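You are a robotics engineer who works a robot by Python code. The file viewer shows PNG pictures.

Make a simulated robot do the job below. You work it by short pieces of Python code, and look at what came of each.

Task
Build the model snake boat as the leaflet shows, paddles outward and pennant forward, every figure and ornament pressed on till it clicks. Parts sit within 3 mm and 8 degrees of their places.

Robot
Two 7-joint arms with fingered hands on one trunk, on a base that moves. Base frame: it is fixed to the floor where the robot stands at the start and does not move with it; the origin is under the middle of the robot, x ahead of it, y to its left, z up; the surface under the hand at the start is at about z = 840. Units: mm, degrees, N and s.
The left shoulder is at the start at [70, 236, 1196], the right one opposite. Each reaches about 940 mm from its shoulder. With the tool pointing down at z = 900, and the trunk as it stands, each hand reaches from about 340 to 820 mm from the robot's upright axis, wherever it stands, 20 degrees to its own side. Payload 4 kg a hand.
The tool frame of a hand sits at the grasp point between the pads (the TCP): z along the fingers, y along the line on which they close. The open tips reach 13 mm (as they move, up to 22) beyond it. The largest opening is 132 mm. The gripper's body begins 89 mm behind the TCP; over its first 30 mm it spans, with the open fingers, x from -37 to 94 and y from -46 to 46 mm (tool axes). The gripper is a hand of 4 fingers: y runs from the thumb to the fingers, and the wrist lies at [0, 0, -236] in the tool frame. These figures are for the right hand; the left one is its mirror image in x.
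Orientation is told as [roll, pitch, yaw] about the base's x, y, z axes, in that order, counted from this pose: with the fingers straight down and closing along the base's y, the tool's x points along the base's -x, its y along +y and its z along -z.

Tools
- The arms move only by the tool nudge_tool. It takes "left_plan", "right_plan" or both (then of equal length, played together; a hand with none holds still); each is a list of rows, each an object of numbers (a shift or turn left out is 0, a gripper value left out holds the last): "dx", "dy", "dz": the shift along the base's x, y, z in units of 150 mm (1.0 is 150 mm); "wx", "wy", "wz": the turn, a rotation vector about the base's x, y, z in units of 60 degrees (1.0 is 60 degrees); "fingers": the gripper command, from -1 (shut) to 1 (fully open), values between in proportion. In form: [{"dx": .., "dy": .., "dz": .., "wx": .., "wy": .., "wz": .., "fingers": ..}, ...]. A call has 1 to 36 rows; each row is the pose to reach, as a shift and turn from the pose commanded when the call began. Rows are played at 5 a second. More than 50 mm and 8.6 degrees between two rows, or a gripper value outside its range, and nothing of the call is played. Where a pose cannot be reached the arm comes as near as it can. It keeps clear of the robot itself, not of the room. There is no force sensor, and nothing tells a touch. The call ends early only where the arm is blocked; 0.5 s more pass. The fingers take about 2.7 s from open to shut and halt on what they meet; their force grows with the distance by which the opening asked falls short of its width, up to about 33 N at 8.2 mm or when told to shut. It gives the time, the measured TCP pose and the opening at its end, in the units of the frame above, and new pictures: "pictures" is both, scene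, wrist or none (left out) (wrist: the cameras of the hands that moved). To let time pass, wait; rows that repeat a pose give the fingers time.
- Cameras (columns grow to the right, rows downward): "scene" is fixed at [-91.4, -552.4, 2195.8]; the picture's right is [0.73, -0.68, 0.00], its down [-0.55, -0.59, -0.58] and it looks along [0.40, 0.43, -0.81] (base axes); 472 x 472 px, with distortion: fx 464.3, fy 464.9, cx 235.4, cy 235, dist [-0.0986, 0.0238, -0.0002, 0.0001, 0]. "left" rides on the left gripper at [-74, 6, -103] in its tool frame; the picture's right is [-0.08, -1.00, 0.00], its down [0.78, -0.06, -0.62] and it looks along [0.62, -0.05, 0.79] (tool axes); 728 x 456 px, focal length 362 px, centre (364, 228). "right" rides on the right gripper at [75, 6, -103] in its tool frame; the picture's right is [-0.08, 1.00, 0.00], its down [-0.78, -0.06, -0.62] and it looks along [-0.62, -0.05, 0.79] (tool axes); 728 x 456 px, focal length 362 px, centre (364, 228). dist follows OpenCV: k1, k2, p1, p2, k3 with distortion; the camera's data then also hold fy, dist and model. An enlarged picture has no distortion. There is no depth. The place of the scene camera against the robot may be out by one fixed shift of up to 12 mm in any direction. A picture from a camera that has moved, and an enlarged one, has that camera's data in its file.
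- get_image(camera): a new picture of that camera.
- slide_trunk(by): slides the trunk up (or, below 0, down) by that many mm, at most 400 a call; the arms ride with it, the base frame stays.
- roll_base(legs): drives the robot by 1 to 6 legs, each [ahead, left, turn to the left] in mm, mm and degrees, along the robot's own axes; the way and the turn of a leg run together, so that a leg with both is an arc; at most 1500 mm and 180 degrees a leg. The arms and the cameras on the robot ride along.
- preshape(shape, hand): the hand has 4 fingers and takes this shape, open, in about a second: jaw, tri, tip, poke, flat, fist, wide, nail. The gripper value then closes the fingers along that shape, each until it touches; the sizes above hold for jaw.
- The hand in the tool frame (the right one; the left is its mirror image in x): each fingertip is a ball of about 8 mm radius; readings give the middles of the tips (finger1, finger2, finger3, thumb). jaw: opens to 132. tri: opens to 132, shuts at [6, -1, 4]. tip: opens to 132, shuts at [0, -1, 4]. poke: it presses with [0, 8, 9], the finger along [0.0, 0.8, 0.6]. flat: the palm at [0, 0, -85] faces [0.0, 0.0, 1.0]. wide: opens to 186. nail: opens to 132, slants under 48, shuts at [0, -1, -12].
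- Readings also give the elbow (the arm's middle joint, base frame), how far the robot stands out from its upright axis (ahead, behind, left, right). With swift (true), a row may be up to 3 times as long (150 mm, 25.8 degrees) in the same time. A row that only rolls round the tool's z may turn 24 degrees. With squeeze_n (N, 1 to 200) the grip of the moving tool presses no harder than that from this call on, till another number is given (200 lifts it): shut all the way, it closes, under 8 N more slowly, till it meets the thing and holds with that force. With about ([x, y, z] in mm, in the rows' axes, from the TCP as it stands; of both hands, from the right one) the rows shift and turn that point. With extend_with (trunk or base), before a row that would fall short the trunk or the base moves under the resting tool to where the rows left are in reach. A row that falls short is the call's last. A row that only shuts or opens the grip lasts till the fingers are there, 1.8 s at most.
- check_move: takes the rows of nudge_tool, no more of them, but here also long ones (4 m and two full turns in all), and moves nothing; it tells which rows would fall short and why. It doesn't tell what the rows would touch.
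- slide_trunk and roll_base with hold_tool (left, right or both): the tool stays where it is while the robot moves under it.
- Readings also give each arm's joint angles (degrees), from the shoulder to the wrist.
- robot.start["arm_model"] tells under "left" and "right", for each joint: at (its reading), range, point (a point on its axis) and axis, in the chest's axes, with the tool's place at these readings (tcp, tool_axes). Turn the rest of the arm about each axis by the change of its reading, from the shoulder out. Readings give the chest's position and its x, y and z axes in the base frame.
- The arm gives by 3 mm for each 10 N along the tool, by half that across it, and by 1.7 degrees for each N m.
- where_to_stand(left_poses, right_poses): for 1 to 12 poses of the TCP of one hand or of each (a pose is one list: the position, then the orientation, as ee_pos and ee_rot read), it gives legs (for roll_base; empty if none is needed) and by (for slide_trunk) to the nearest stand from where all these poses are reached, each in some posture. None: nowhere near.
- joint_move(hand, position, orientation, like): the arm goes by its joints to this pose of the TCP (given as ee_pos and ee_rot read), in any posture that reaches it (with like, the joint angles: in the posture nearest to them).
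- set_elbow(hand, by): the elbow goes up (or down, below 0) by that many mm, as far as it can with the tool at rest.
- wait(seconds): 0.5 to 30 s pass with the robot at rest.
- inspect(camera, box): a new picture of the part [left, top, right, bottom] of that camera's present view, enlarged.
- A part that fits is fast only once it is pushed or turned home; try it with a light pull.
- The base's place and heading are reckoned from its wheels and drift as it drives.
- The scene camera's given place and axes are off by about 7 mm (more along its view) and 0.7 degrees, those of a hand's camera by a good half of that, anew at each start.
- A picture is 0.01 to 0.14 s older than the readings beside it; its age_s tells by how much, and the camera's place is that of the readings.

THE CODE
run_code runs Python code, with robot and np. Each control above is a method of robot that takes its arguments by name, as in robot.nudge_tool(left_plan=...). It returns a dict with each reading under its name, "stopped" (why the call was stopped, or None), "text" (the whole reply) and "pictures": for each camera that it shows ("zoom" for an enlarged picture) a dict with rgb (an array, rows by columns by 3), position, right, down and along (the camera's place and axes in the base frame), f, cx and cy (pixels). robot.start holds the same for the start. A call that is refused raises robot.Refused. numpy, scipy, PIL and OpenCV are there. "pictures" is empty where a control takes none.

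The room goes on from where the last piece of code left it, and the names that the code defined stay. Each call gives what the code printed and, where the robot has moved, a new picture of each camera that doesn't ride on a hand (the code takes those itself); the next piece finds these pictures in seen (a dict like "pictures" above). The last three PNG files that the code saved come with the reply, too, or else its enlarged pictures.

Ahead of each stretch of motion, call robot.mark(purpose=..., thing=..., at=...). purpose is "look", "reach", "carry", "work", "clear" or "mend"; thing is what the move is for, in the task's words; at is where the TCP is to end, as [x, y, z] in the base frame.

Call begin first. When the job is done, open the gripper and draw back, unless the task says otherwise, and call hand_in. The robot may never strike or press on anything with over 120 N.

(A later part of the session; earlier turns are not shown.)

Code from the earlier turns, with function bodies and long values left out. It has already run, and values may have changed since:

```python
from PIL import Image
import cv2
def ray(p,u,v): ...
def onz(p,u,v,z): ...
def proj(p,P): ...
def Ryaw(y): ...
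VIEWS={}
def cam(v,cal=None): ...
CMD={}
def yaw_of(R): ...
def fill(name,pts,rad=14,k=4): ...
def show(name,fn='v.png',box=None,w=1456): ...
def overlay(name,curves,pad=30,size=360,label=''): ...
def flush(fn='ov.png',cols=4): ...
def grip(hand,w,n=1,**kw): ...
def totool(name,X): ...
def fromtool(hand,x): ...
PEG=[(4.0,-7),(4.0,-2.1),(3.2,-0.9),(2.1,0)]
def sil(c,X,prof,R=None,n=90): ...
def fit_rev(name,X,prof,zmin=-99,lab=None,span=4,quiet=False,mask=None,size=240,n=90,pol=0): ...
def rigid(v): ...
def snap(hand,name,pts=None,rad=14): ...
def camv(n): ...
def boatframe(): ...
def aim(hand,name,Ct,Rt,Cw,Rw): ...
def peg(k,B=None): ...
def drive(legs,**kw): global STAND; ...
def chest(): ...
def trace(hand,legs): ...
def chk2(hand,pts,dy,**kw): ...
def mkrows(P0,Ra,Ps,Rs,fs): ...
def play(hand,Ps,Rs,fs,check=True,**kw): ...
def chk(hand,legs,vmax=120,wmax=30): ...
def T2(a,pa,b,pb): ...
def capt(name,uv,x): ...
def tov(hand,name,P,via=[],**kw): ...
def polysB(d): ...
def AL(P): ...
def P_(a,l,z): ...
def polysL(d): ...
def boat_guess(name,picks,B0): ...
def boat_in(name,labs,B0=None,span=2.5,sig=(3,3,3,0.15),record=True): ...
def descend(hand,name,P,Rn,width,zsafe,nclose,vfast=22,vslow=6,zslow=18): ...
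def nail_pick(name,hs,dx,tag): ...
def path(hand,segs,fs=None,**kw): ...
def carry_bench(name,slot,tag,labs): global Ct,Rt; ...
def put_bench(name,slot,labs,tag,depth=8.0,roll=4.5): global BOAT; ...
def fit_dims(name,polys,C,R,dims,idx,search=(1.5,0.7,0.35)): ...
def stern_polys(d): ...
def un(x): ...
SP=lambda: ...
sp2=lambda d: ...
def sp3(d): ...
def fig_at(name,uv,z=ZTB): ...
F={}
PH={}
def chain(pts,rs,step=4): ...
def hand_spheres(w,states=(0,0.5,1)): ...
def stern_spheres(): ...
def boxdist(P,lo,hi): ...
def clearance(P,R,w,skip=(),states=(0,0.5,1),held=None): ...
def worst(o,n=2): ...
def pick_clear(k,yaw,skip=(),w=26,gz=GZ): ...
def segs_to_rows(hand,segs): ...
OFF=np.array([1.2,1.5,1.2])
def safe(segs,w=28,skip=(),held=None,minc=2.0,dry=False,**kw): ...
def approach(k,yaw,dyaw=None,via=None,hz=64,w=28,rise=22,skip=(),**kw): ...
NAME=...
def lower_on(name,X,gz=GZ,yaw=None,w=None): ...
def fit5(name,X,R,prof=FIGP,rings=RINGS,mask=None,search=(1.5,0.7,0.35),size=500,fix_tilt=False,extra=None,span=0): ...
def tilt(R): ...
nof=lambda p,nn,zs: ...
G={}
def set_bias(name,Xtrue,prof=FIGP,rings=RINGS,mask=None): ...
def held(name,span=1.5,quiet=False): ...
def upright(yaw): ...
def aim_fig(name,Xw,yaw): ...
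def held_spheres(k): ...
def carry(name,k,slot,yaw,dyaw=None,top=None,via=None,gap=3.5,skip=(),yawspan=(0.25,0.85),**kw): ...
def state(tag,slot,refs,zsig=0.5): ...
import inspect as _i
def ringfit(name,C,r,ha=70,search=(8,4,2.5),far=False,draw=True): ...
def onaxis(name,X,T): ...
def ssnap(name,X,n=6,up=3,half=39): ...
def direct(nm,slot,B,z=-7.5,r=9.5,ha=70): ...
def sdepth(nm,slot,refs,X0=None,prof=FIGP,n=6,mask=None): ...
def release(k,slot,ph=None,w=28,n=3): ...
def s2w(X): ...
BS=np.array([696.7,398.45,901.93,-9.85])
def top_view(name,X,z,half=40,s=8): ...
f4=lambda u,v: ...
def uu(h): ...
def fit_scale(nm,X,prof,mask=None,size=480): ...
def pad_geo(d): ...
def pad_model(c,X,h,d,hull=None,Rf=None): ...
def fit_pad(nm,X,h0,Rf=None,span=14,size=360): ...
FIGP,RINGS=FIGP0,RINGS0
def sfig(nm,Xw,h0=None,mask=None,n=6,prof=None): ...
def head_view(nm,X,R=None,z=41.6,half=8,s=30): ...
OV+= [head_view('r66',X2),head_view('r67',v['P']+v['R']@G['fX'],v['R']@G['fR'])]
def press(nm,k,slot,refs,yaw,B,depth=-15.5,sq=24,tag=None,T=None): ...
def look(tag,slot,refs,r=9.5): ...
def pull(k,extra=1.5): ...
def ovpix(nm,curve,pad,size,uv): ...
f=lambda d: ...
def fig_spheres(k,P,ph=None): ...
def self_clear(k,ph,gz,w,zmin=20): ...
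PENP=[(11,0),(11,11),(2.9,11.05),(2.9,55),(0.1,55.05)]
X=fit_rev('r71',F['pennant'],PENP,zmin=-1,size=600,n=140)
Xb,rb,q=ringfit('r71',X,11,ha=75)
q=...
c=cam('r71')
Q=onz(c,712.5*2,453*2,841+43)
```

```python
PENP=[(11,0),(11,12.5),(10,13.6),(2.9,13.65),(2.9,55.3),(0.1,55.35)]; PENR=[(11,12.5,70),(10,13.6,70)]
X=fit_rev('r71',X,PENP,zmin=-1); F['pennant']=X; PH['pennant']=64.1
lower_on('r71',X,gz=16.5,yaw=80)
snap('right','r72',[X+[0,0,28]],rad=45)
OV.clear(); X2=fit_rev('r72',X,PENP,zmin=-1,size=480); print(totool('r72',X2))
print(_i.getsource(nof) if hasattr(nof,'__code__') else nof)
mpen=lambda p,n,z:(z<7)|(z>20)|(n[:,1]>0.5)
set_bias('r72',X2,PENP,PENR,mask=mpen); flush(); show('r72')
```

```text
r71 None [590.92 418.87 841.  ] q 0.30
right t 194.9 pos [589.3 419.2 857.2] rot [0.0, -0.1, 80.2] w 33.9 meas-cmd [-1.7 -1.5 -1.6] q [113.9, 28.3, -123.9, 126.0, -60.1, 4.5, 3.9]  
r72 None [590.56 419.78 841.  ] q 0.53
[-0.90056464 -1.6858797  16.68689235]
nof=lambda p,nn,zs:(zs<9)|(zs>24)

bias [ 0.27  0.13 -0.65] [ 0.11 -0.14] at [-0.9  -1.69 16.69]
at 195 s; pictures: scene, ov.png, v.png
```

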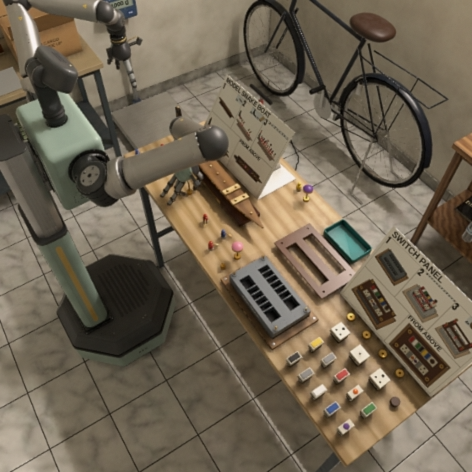

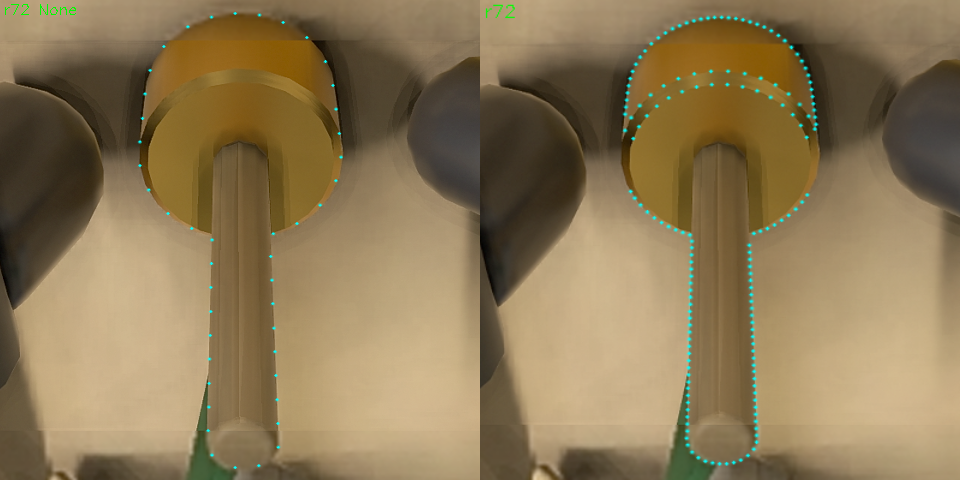

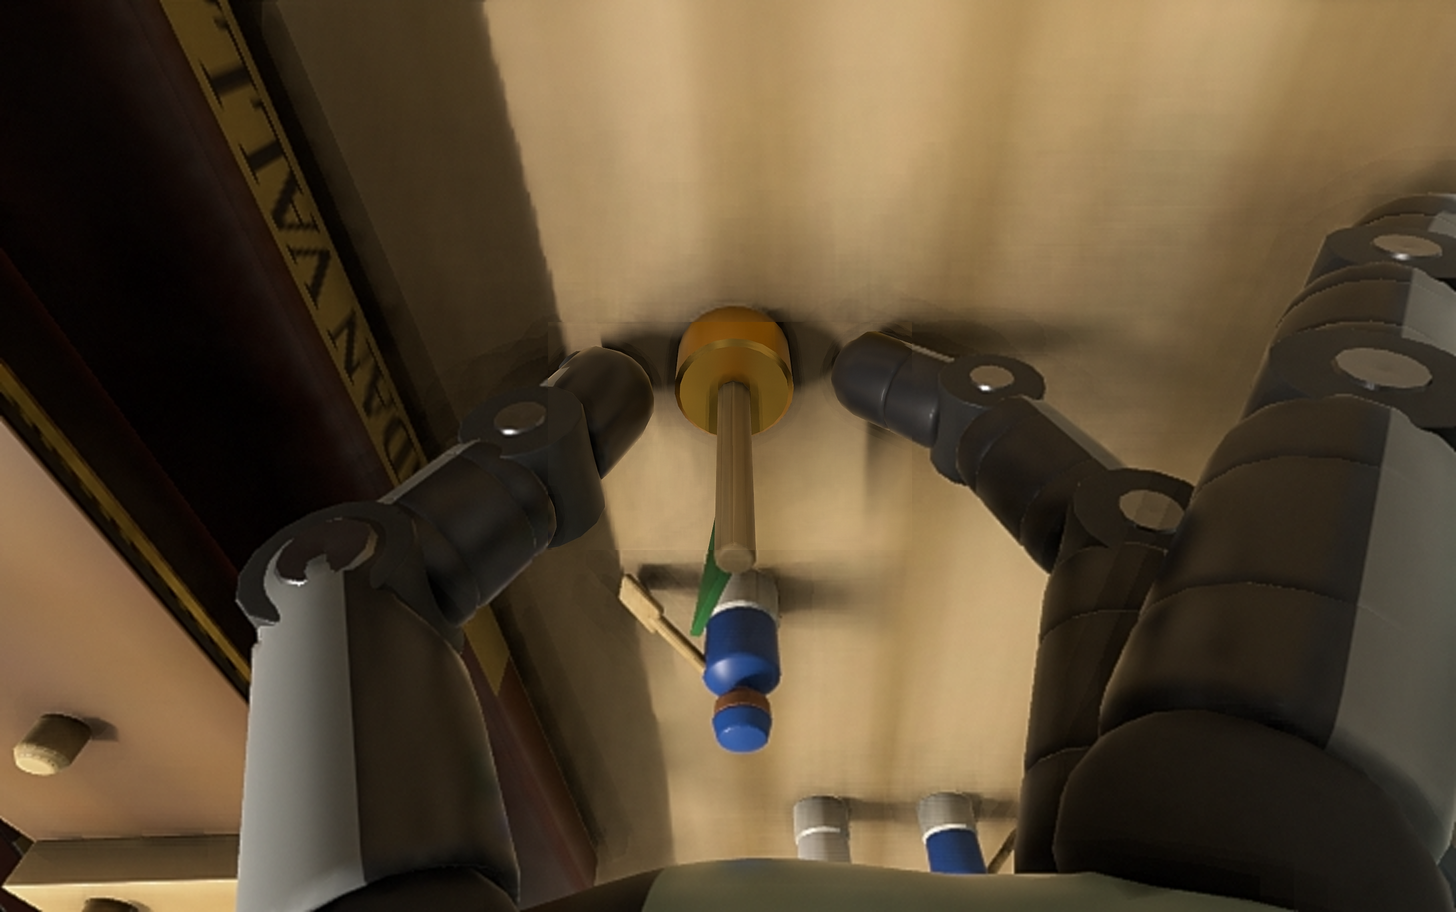

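```python
F['pennant']=X2
grip('right',0,n=4,squeeze_n=18)
snap('right','r73',[X2+[0,0,28],X2+uu(64)*33+[0,0,43]],rad=35); OV.clear(); held('r73')
def flag(nm):
    v=VIEWS[nm]; c=cam(nm); im=v['rgb'].astype(int); Xf=v['P']+v['R']@G['X']; ax=v['R']@G['ax']
    u0=proj(c,Xf+ax*43).astype(int); h=420; a,b=max(u0[1]-h,0),max(u0[0]-h,0); s=im[a:u0[1]+h,b:u0[0]+h]
    m=((s[...,1]>s[...,0]*1.25)&(s[...,1]>s[...,2]*1.15)&(s[...,1]>30)).astype(np.uint8); n,lab,st,_=cv2.connectedComponentsWithStats(m); m=lab==1+st[1:,4].argmax()
    yy,xx=np.nonzero(m); pts=np.c_[xx+b,yy+a].astype(float); d=np.linalg.norm(pts-u0,axis=1); tip=pts[d>d.max()-8].mean(0)
    r_=ray(c,*tip); Q=c['position']+r_*((Xf+ax*43-c['position'])@ax)/(r_@ax)-(Xf+ax*43); hd=np.degrees(np.arctan2(Q[1],Q[0]))
    print(nm,'flag heading %.1f length %.1f tool yaw %.1f'%(hd,np.linalg.norm(Q),yaw_of(v['R']))); return hd-yaw_of(v['R'])
rel=flag('r73'); flush(); show('r73')
```

```text
right t 196.8 pos [589.3 419.1 857.1] rot [0.0, -0.1, 80.2] w 18.6 meas-cmd [-1.7 -1.6 -1.7] q [113.9, 28.3, -123.9, 126.0, -60.1, 4.5, 3.9]  
   tips [[23.6, 87.8, -0.7], [0.1, 16.3, 3.7], [-22.7, 89.5, -1.2], [0.1, -17.5, 3.1]]
r73 held at [-0.9  -0.69 16.24] axis tilt (tool x,y) [-1.38  0.79] q 0.42 world [589.58 419.91 841.4 ]
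r73 flag heading 64.2 length 33.8 tool yaw 80.2
at 197 s; pictures: scene, ov.png, v.png
```

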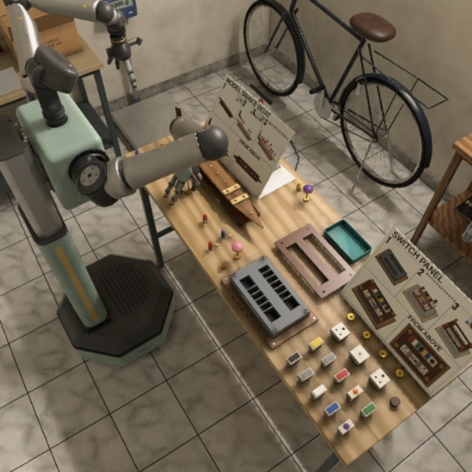

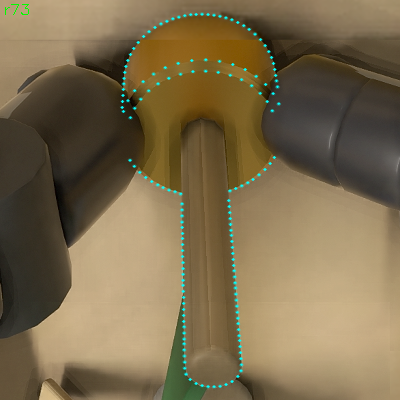

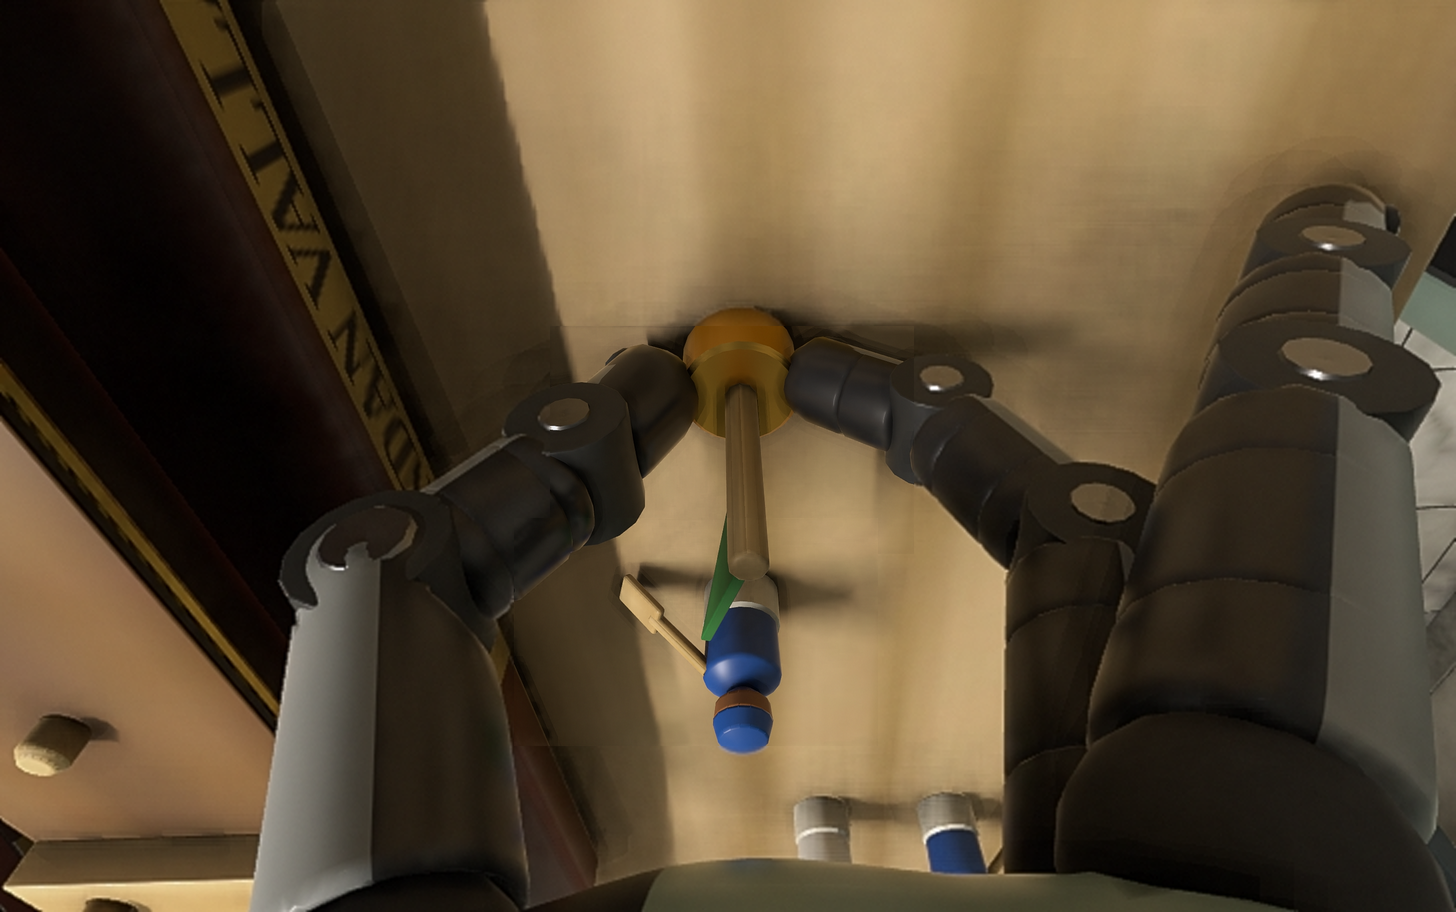

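```python
G['ph']=rel+180; yp=-99.8-rel
carry('r73','pennant','pen',yp,dyaw=yp-80,top=975,via=[np.array([615,330,960.]),np.array([650,200,975.])],gap=29,yawspan=(0.12,0.93))
snap('right','r74',[fromtool('right',G['X']-[0,0,25]),fromtool('right',G['X']+[-30,-8,-43]),peg('pen'),peg('b4n'),peg('b4f')],rad=30); OV.clear(); held('r74'); rel=flag('r74')
Tq=fit_rev('r74',peg('pen'),PEG,zmin=-6.5,span=4,size=400); print(Tq-peg('pen')); flush(); show('r74')
```

```text
rows 27 clear [('hull', 18.7), ('plinth', 28.1), ('blueA', 31.6)]
right t 203.2 pos [662.2 154.5 951.8] rot [0.7, -1.4, -83.5] w 18.6 meas-cmd [-0.8 -0.7 -1.4] q [127.1, 54.2, -130.3, 101.6, -77.1, 16.8, 117.0]  
r74 held at [-0.92 -0.71 16.03] axis tilt (tool x,y) [-1.29  1.08] q 0.12 world [661.31 153.62 935.49]
r74 flag heading -99.4 length 33.6 tool yaw -83.5
r74 None [661.11 153.83 906.74] q 0.06
[-0.40322989  1.46340507  0.        ]
at 203 s; pictures: scene, ov.png, v.png
```

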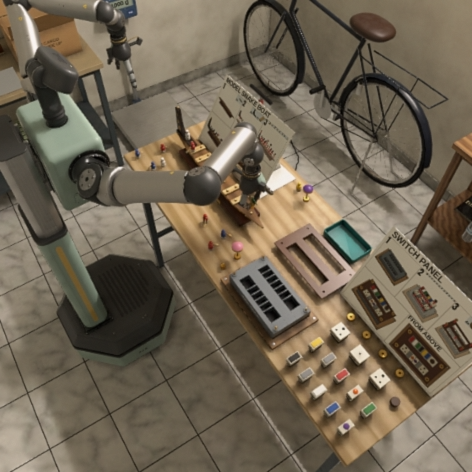

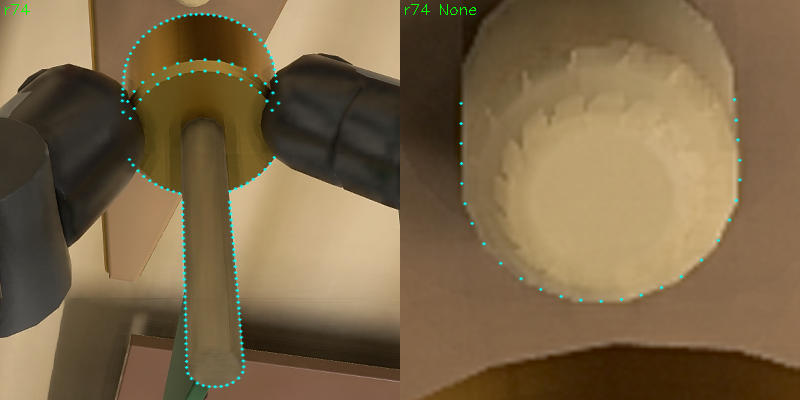

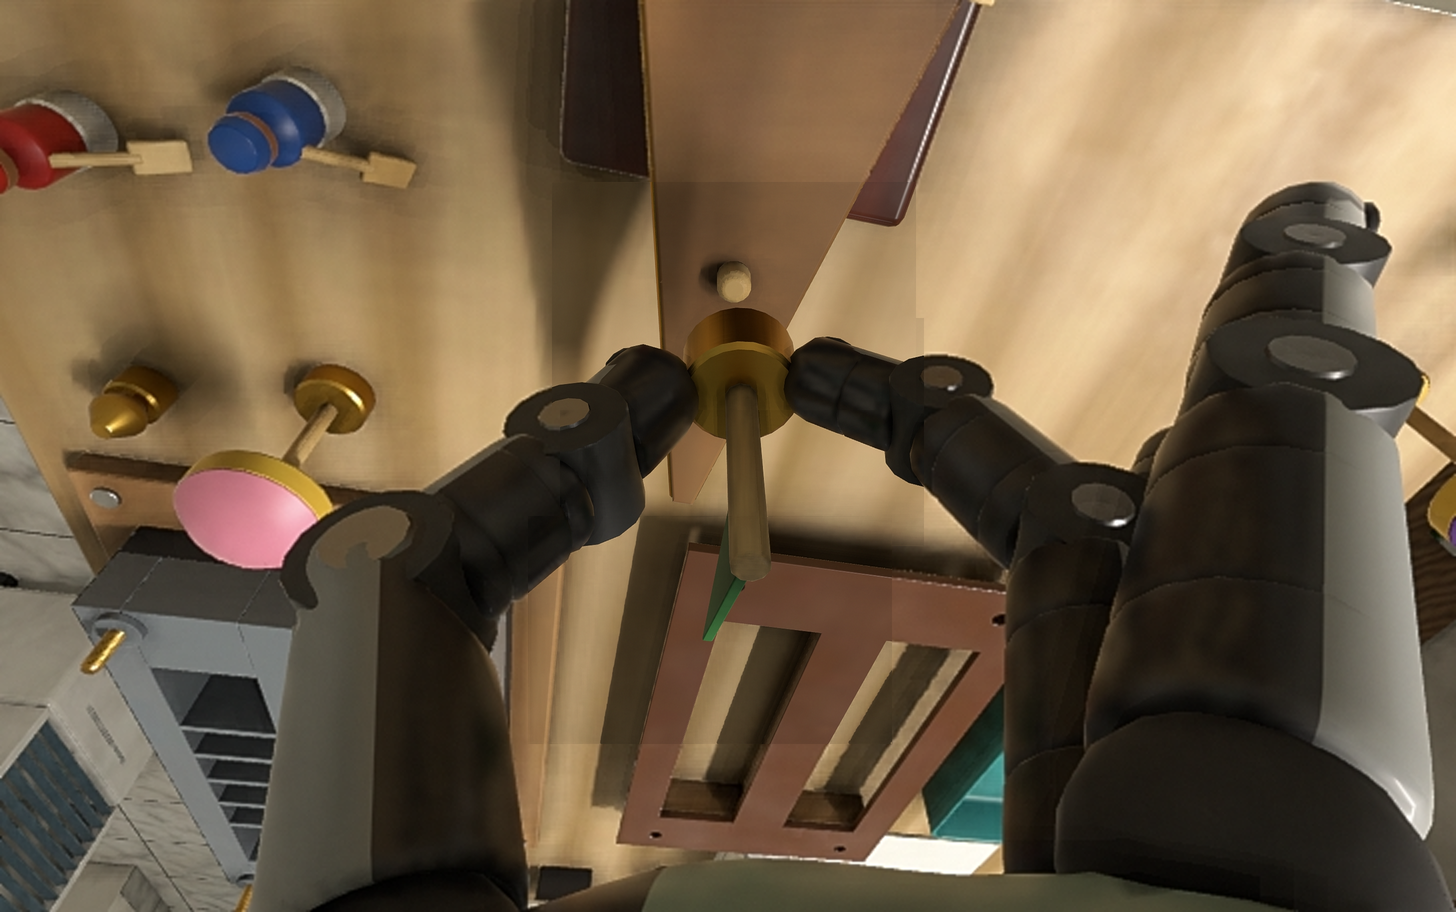

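```python
fill('r74',[F['finial']+[0,0,10],F['pink']+[0,0,10],F['pink']+[0,0,60],F['blueD']+[10,0,20],F['redD']+[10,0,20]],rad=32)
Pn,Rn=aim_fig('r74',Tq,-99.8-rel); G.update(P0=Pn,R0=Rn,X0z=G['X'][2]); print(Pn-CMD['right'][0])
robot.mark(purpose='work',thing=NAME['pennant'],at=[float(q) for q in Pn-OFF+[0,0,-7.5]])
zs=[20,11,5,1.5,-0.5,-2.5,-4.5,-7,-10,-13,-15]
play('right',[Pn+[0,0,z] for z in zs],[Rn]*len(zs),[None]*len(zs),squeeze_n=24)
snap('right','r75',[fromtool('right',G['X']-[0,0,25]),fromtool('right',G['X']+[-30,-8,-43]),peg((0,-200,-17)),F['finial']+[0,0,10],F['pink']+[0,0,10],F['blueD']+[10,0,20]],rad=30); OV.clear(); held('r75'); flag('r75')
v=VIEWS['r75']; print(v['P']+v['R']@G['X']-Tq)
ssnap('sc10',peg('pen')); Image.fromarray(VIEWS['sc10']['rgb']).save('s.png'); show('r75')
```

```text
[ -0.3019203   0.159696  -28.7474875]
right t 205.7 pos [661.2 152.8 912.8] rot [1.0, -1.2, -84.1] w 18.7 meas-cmd [-1.5 -2.6  3.4] q [122.2, 55.2, -130.3, 101.6, -73.2, 13.1, 117.9]  
r75 held at [-1.63 -0.63 14.79] axis tilt (tool x,y) [-0.63  1.75] q 0.27 world [660.69 151.28 897.75]
r75 flag heading -99.9 length 34.0 tool yaw -84.1
[-0.41271454 -2.55349677 -8.99230681]
at 206 s; pictures: scene, s.png, v.png
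```

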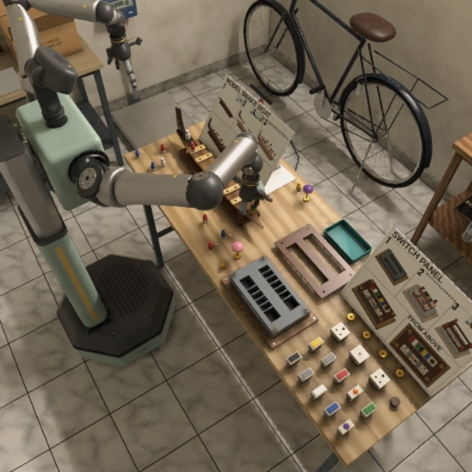

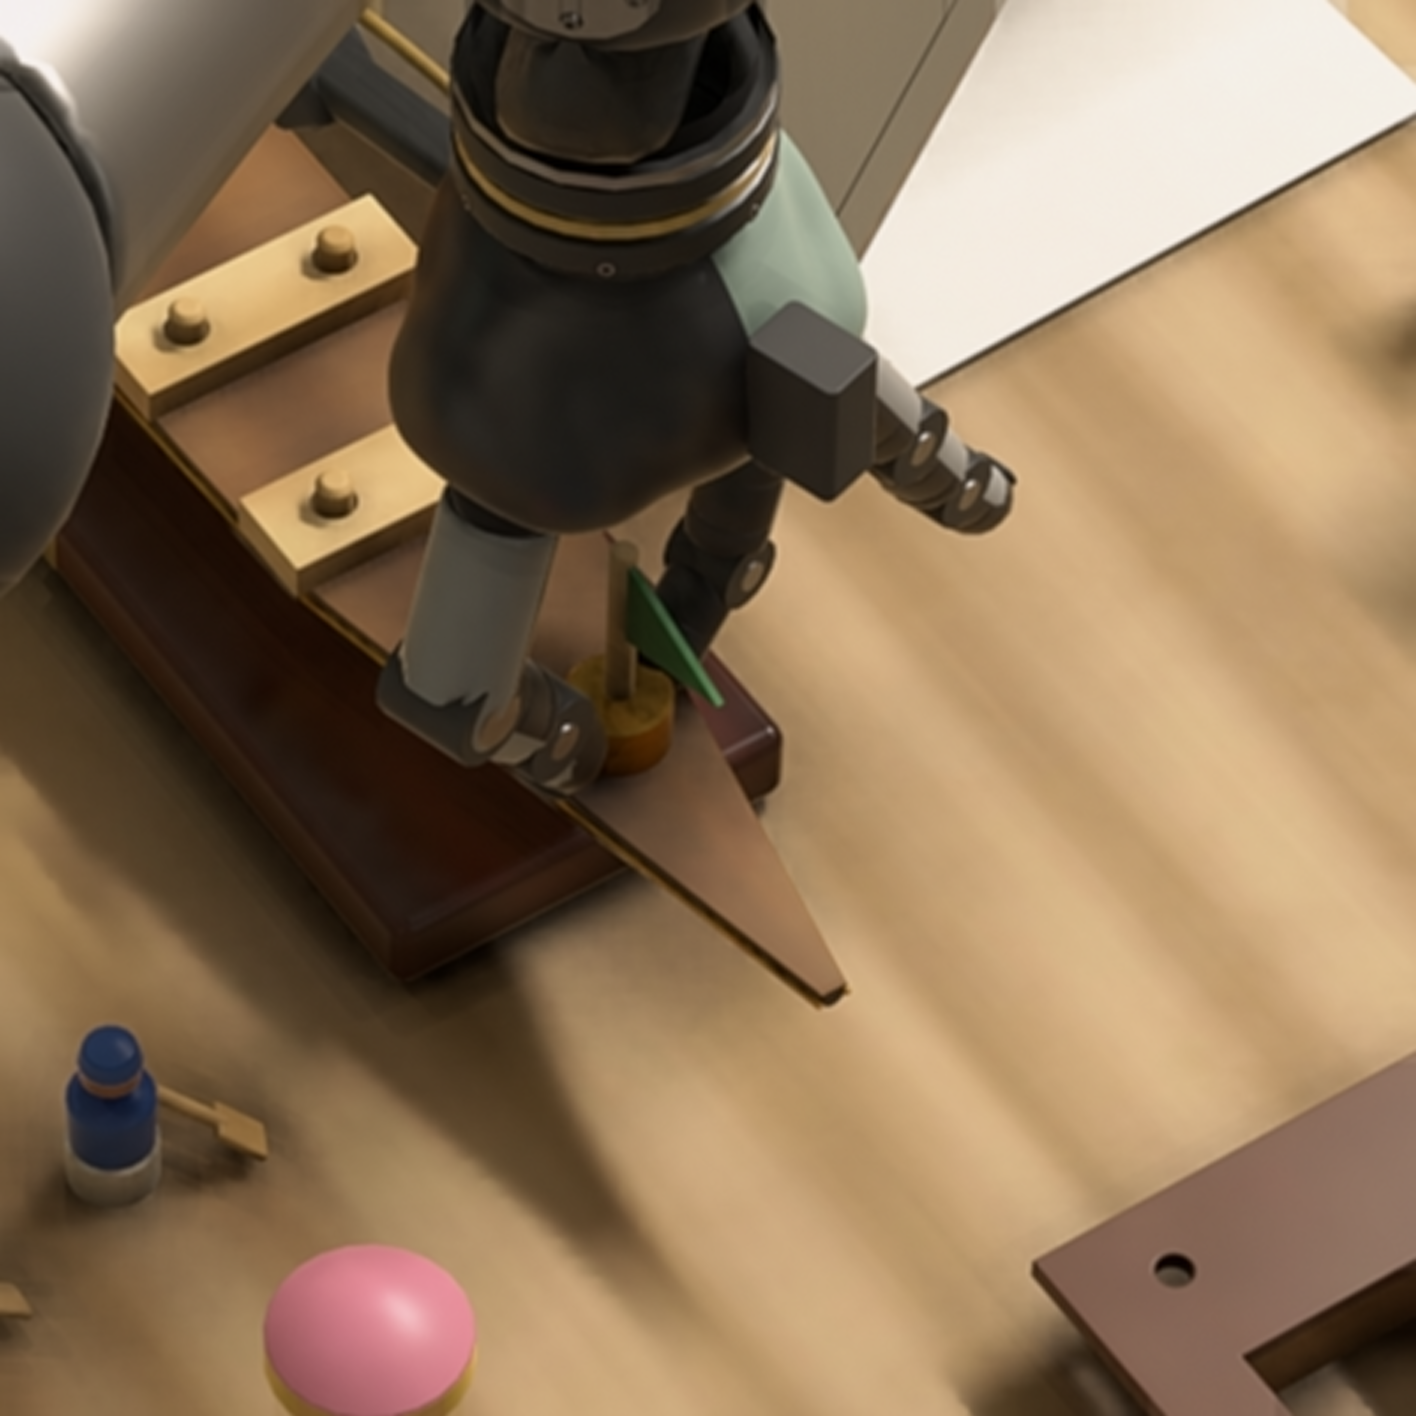

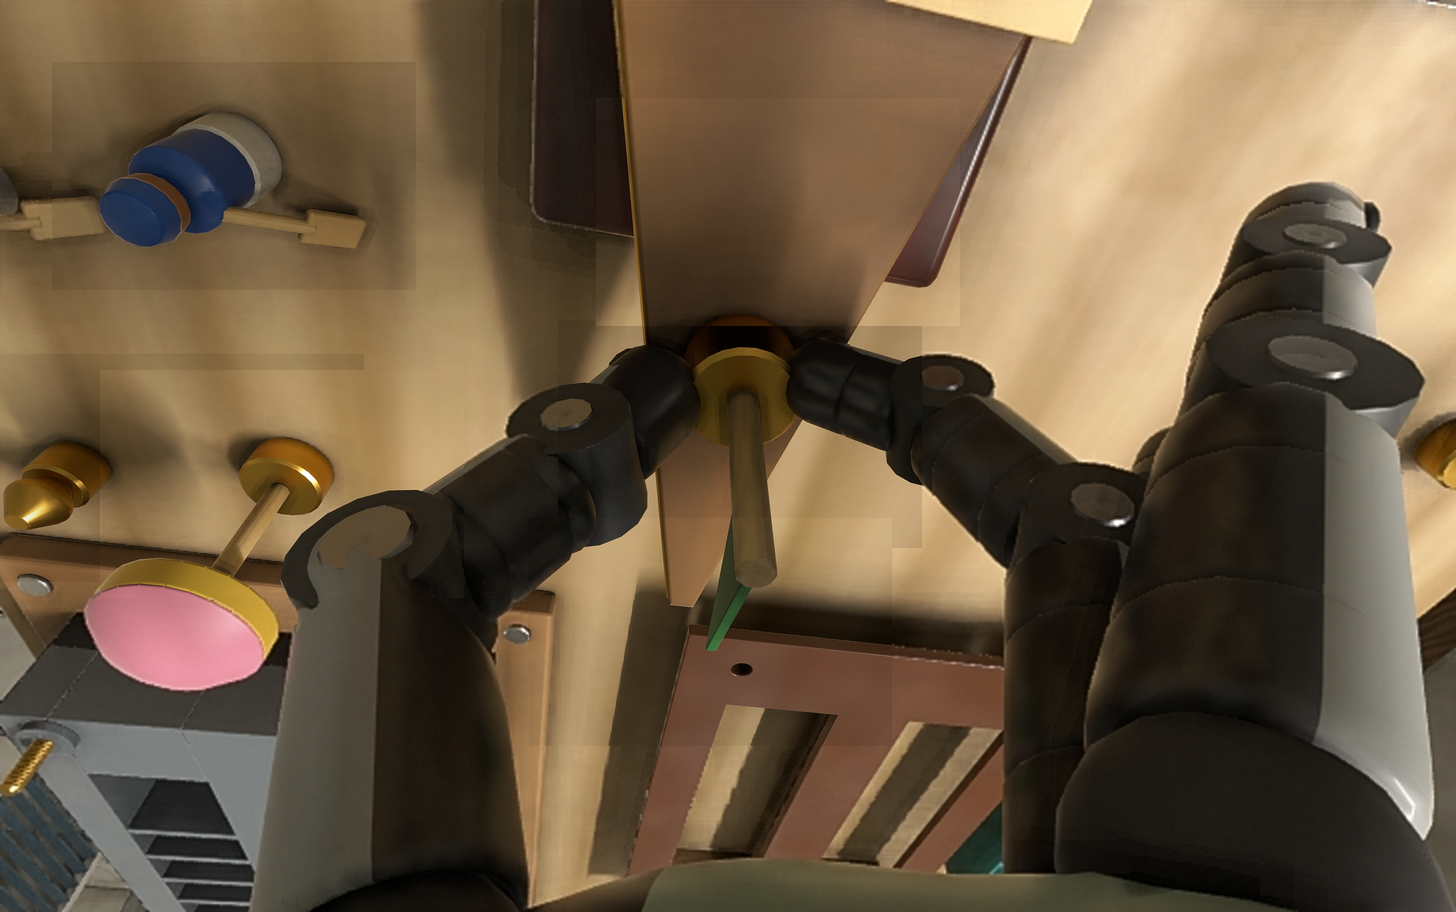

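```python
OV.clear()
PENS=[(r,z*0.985) for r,z in PENP]
def sd2(nm,T0,prof,parts,refs=None,slot=None):
    T=T0
    if refs: n0=len(OV); Bq=boat_in(nm,refs,BS,span=2.5,sig=(30,30,0.1,0.05),record=False); del OV[n0:]; T=peg(slot,Bq)
    for lab,m in parts:
        X=fit_rev(nm,T+[0,0,-7.3],prof,zmin=-1,mask=m,size=400,quiet=True,n=220,span=1.5); a=onaxis(nm,X,T); print('   scene',lab,'depth %.2f lat %.2f'%(a[0],a[2]))
    return T
pp=[('base',lambda p,n,z:(z<12)&(n[:,0]>-0.2)),('top',lambda p,n,z:(z>54)|((z>30)&(n[:,0]<-0.5)))]
Ts=sd2('sc10',None,PENS,pp,['b3n','b3f','b4n'],'pen'); flush()
```

```text
sc10 boat [692.74 395.46 901.93  -9.85] d [-3.96 -2.99 -0.   -0.  ] {'b3n': 0.2, 'b3f': 0.4, 'b4n': 0.4}
   scene base depth -4.32 lat 0.09
   scene top depth -4.70 lat -0.99
at 206 s; pictures: ov.png
```

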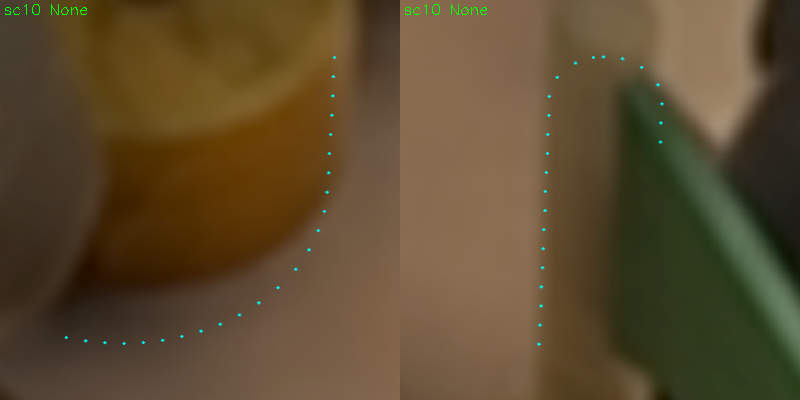

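```python
OV.clear()
for k in ['b3n','b3f','b4n']: overlay('sc10',[sil(cam('sc10'),peg(k,BS),PEG)[0]],size=400,pad=25)
T=peg('pen',BS); overlay('sc10',[sil(cam('sc10'),T-[0,0,7.3],PENS,n=200)[0]],size=400,pad=15)
Ts=sd2('sc10',T,PENS,pp); flush(cols=3)
```

```text
scene base depth -6.02 lat -0.28
   scene top depth -4.35 lat -0.17
at 206 s; pictures: ov.png
```

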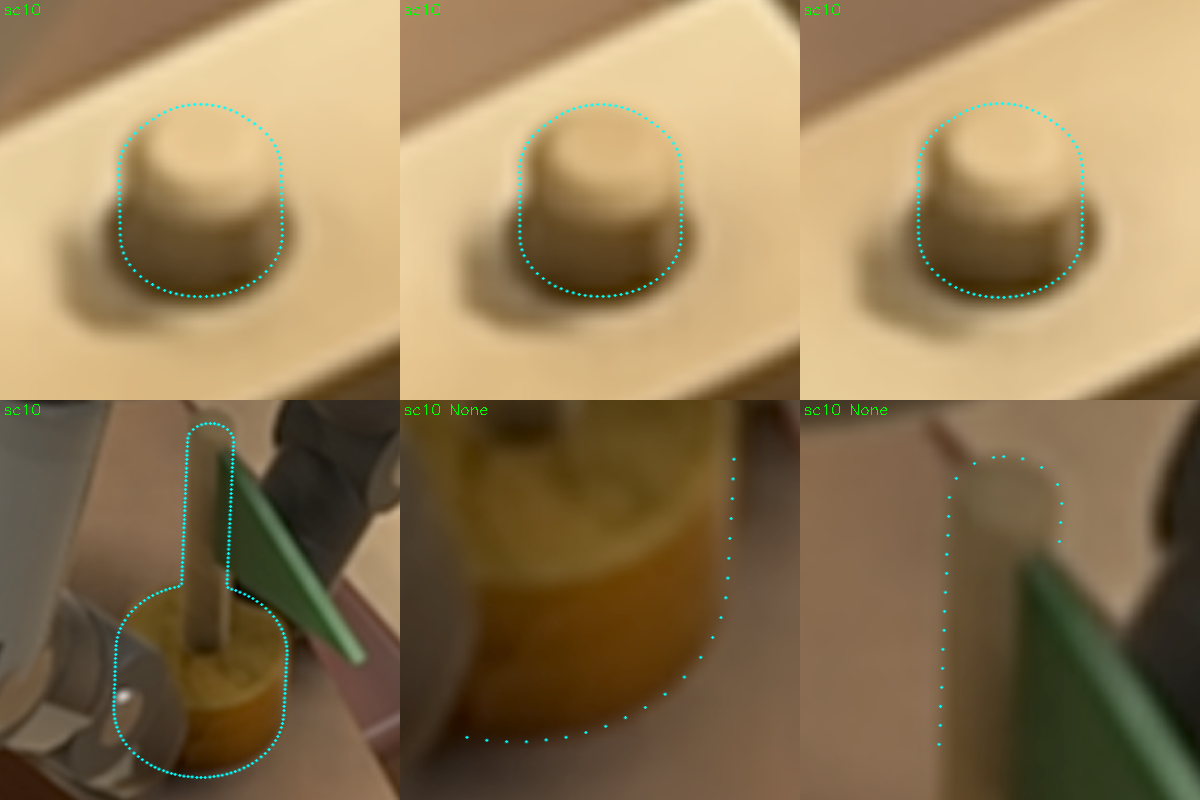

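```python
zs=[-16.7,-18]
play('right',[Pn+[0,0,z] for z in zs],[Rn]*len(zs),[None]*len(zs))
OV.clear(); ssnap('sc11',peg('pen')); sd2('sc11',Ts,PENS,pp)
snap('right','r76',[fromtool('right',G['X']-[0,0,25])],rad=30); held('r76'); v=VIEWS['r76']; print(v['P']+v['R']@G['X']-Tq); flush()
```

```text
right t 206.4 pos [661.2 155.4 911.4] rot [1.1, -1.1, -84.1] w 19.2 meas-cmd [-1.5  0.   5. ] q [121.8, 55.2, -130.3, 101.5, -72.9, 13.0, 117.9]  
   scene base depth -6.13 lat -0.36
   scene top depth -5.63 lat -0.47
r76 held at [-1.78 -0.84 12.24] axis tilt (tool x,y) [-1.67  1.2 ] q 0.40 world [660.19 152.28 898.98]
[-0.91986898 -1.55174596 -7.75966029]
at 206 s; pictures: scene, ov.png
```

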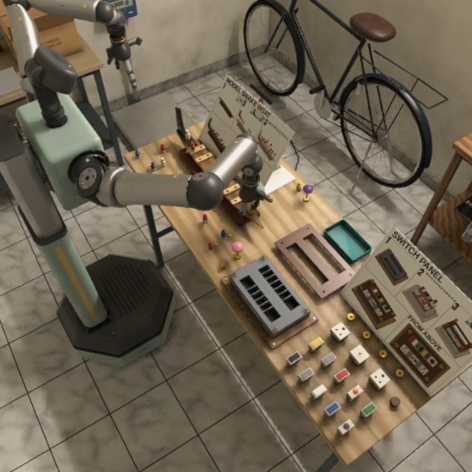

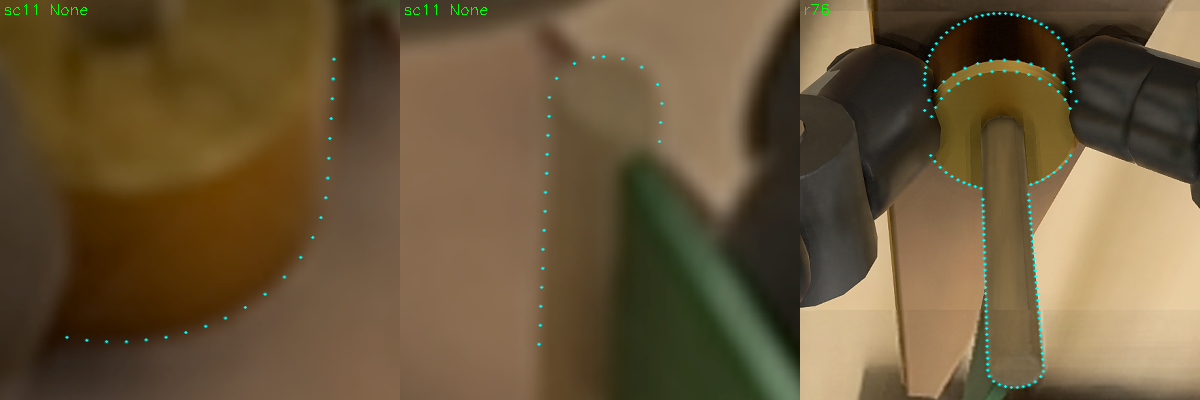

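```python
G['P0']=G['P0']+[0,-0.8,0]; G['d']=-8.4
pull('pennant',1.9)
OV.clear(); ssnap('sc12',peg('pen')); sd2('sc12',Ts,PENS,pp)
snap('right','r77',[fromtool('right',G['X']-[0,0,25]),fromtool('right',G['X']+[-30,-8,-43])],rad=30); held('r77'); flag('r77'); v=VIEWS['r77']; print(v['P']+v['R']@G['X']-Tq); flush()
u=proj(cam('sc10'),Ts+[0,0,15]).astype(int)
Image.fromarray(np.hstack([cv2.resize(VIEWS[n]['rgb'][u[1]-170:u[1]+130,u[0]-100:u[0]+130],None,fx=2.5,fy=2.5,interpolation=cv2.INTER_CUBIC) for n in ['sc10','sc11','sc12']])).save('s.png')
```

```text
neutral -12.19
right t 207.3 pos [661.  153.3 912.6] rot [1.1, -1.0, -84.2] w 18.7 meas-cmd [-1.7 -1.3 -1.5] q [122.1, 55.3, -130.1, 101.6, -73.4, 13.3, 117.8]  
   scene base depth -6.13 lat -0.37
   scene top depth -5.62 lat -0.51
r77 held at [-1.52 -1.1  13.22] axis tilt (tool x,y) [-1.25  1.04] q 0.26 world [660.59 151.81 899.46]
r77 flag heading -100.0 length 33.7 tool yaw -84.2
[-0.52150522 -2.01970164 -7.27863069]
at 207 s; pictures: scene, ov.png, s.png
```

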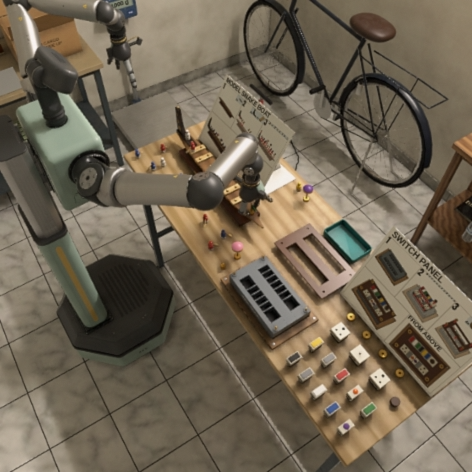

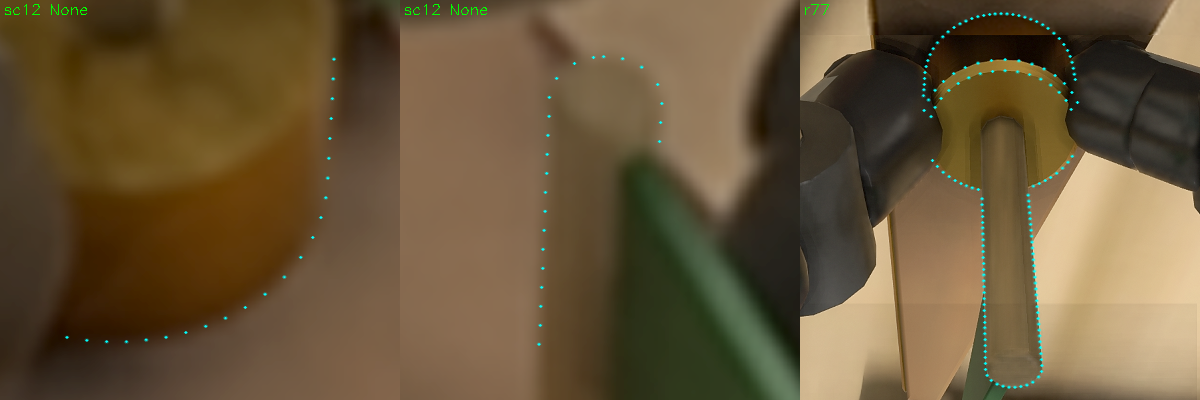

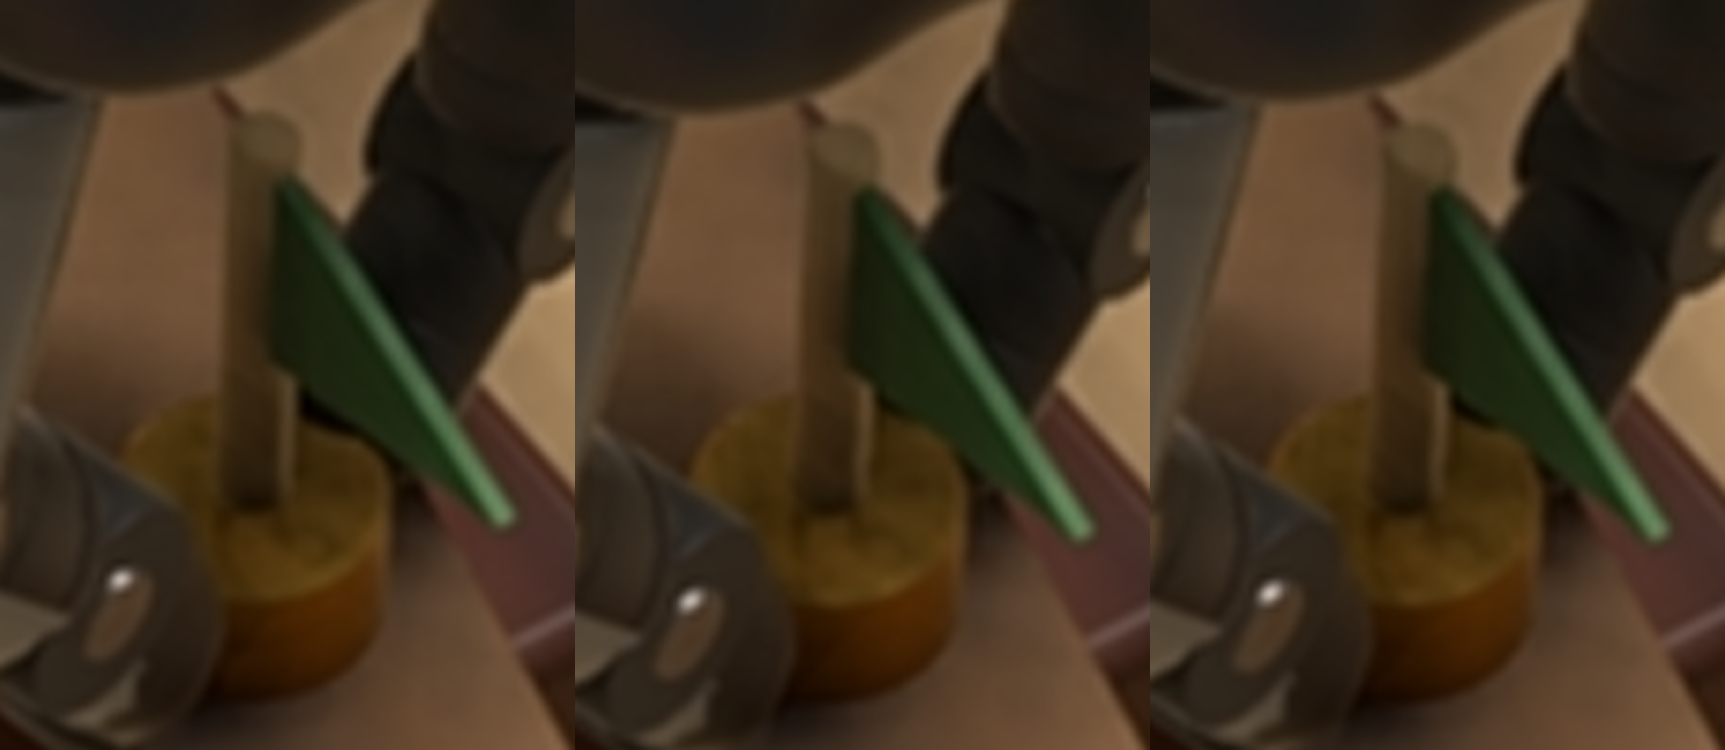

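```python
def slide(k,z0,dz=3.0,sq=4):
    zc=(CMD['right'][0]-G['P0'])[2]; zs=([(zc+z0)/2] if z0-zc>3 else [])+[z0,z0,z0+dz/2,z0+dz]
    if z0-zc>3:
        play('right',[G['P0']+[0,0,z] for z in zs[:2]],[G['R0']]*2,[None]*2); zs=zs[2:]
    play('right',[G['P0']+[0,0,z] for z in zs],[G['R0']]*len(zs),[None]*len(zs),squeeze_n=sq)
slide('pennant',-10.3)
OV.clear(); ssnap('sc13',peg('pen')); sd2('sc13',Ts,PENS,pp)
snap('right','r78',[fromtool('right',G['X']-[0,0,25])],rad=30); held('r78',span=2.5); flush()
```

```text
right t 208.5 pos [661.2 153.6 914.8] rot [1.1, -1.0, -84.2] w 17.3 meas-cmd [-1.5 -1.  -2.3] q [122.4, 55.4, -129.9, 101.8, -73.8, 13.3, 117.8]  
   scene base depth -6.23 lat -0.27
   scene top depth -5.68 lat -0.50
r78 held at [-1.25 -1.13 16.06] axis tilt (tool x,y) [-1.21  1.02] q 0.27 world [660.35 151.88 899.1 ]
at 208 s; pictures: scene, ov.png
```

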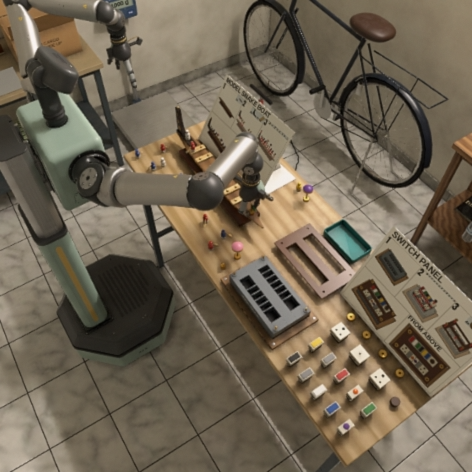

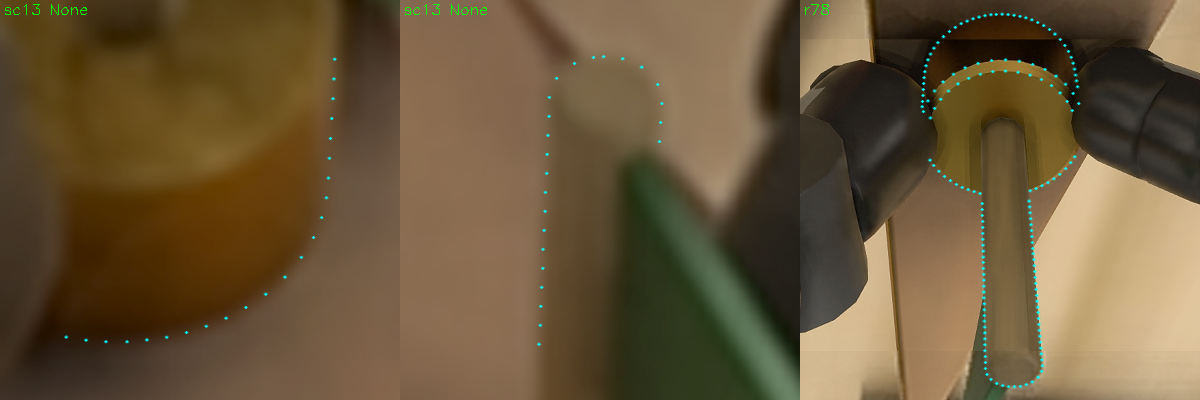

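```python
release('pennant','pen',-100,w=32)
OV.clear()
for k in ['blueD','redD']:
    X,h=sfig('sc14',F[k],PH[k]); PH[k]=h; print(k,F[k]+X-s2w(F[k]))
X,h=sfig('sc14',F['redC'],PH['redC']); PH['redC']=h
X=fit_rev('r74',F['blueD'],FIGP,zmin=-1,span=4); fit_pad('r74',X,PH['blueD'])
flush()
P=CMD['right'][0]; y=PH['blueD']; print(pick_clear('blueD',y))
print(chk('right',[([P+[0,0,60],F['blueD']+[0,0,90]],y+84),([F['blueD']+[0,0,20]],0),([F['blueD']+[0,0,100],peg('b4f')+[0,0,50]],-10-y),([peg('b4f')+[0,0,5]],0)]))
print(worst(clearance(peg('b4f')+[0,0,12],Ryaw(-10),15,('b4f',)),4))
```

```text
right t 210.6 pos [660.5 154.6 913.7] rot [0.9, -1.1, -84.0] w 30.6 meas-cmd [-2.2  0.  -3.4] q [122.4, 55.3, -129.9, 101.7, -73.9, 13.4, 117.7]  
   tips [[23.3, 98.7, -9.2], [-0.3, 24.4, 6.1], [-22.6, 101.7, -10.8], [0.3, -26.0, 3.5]]
sc14 scene - expected [ 1.59 -0.19  0.  ]
sc14 paddle heading -35.6 q 0.32
blueD [545.09453184 173.79227    841.        ]
sc14 scene - expected [ 1.31 -0.01  0.  ]
sc14 paddle heading -11.5 q 0.53
redD [479.21789391 166.45365606 841.        ]
sc14 scene - expected [1.29 0.12 0.  ]
sc14 paddle heading -136.1 q 0.56
r74 None [543.85 174.21 841.  ] q 0.50
r74 paddle heading -34.8 q 0.65
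[('plinth', 4.7), ('hull', 10.8)]
7 every row is in reach
[('bench', 6.9), ('pegs', 14.6), ('hull', 15.0), ('pennant', 21.7)]
at 211 s; pictures: scene, ov.png
```

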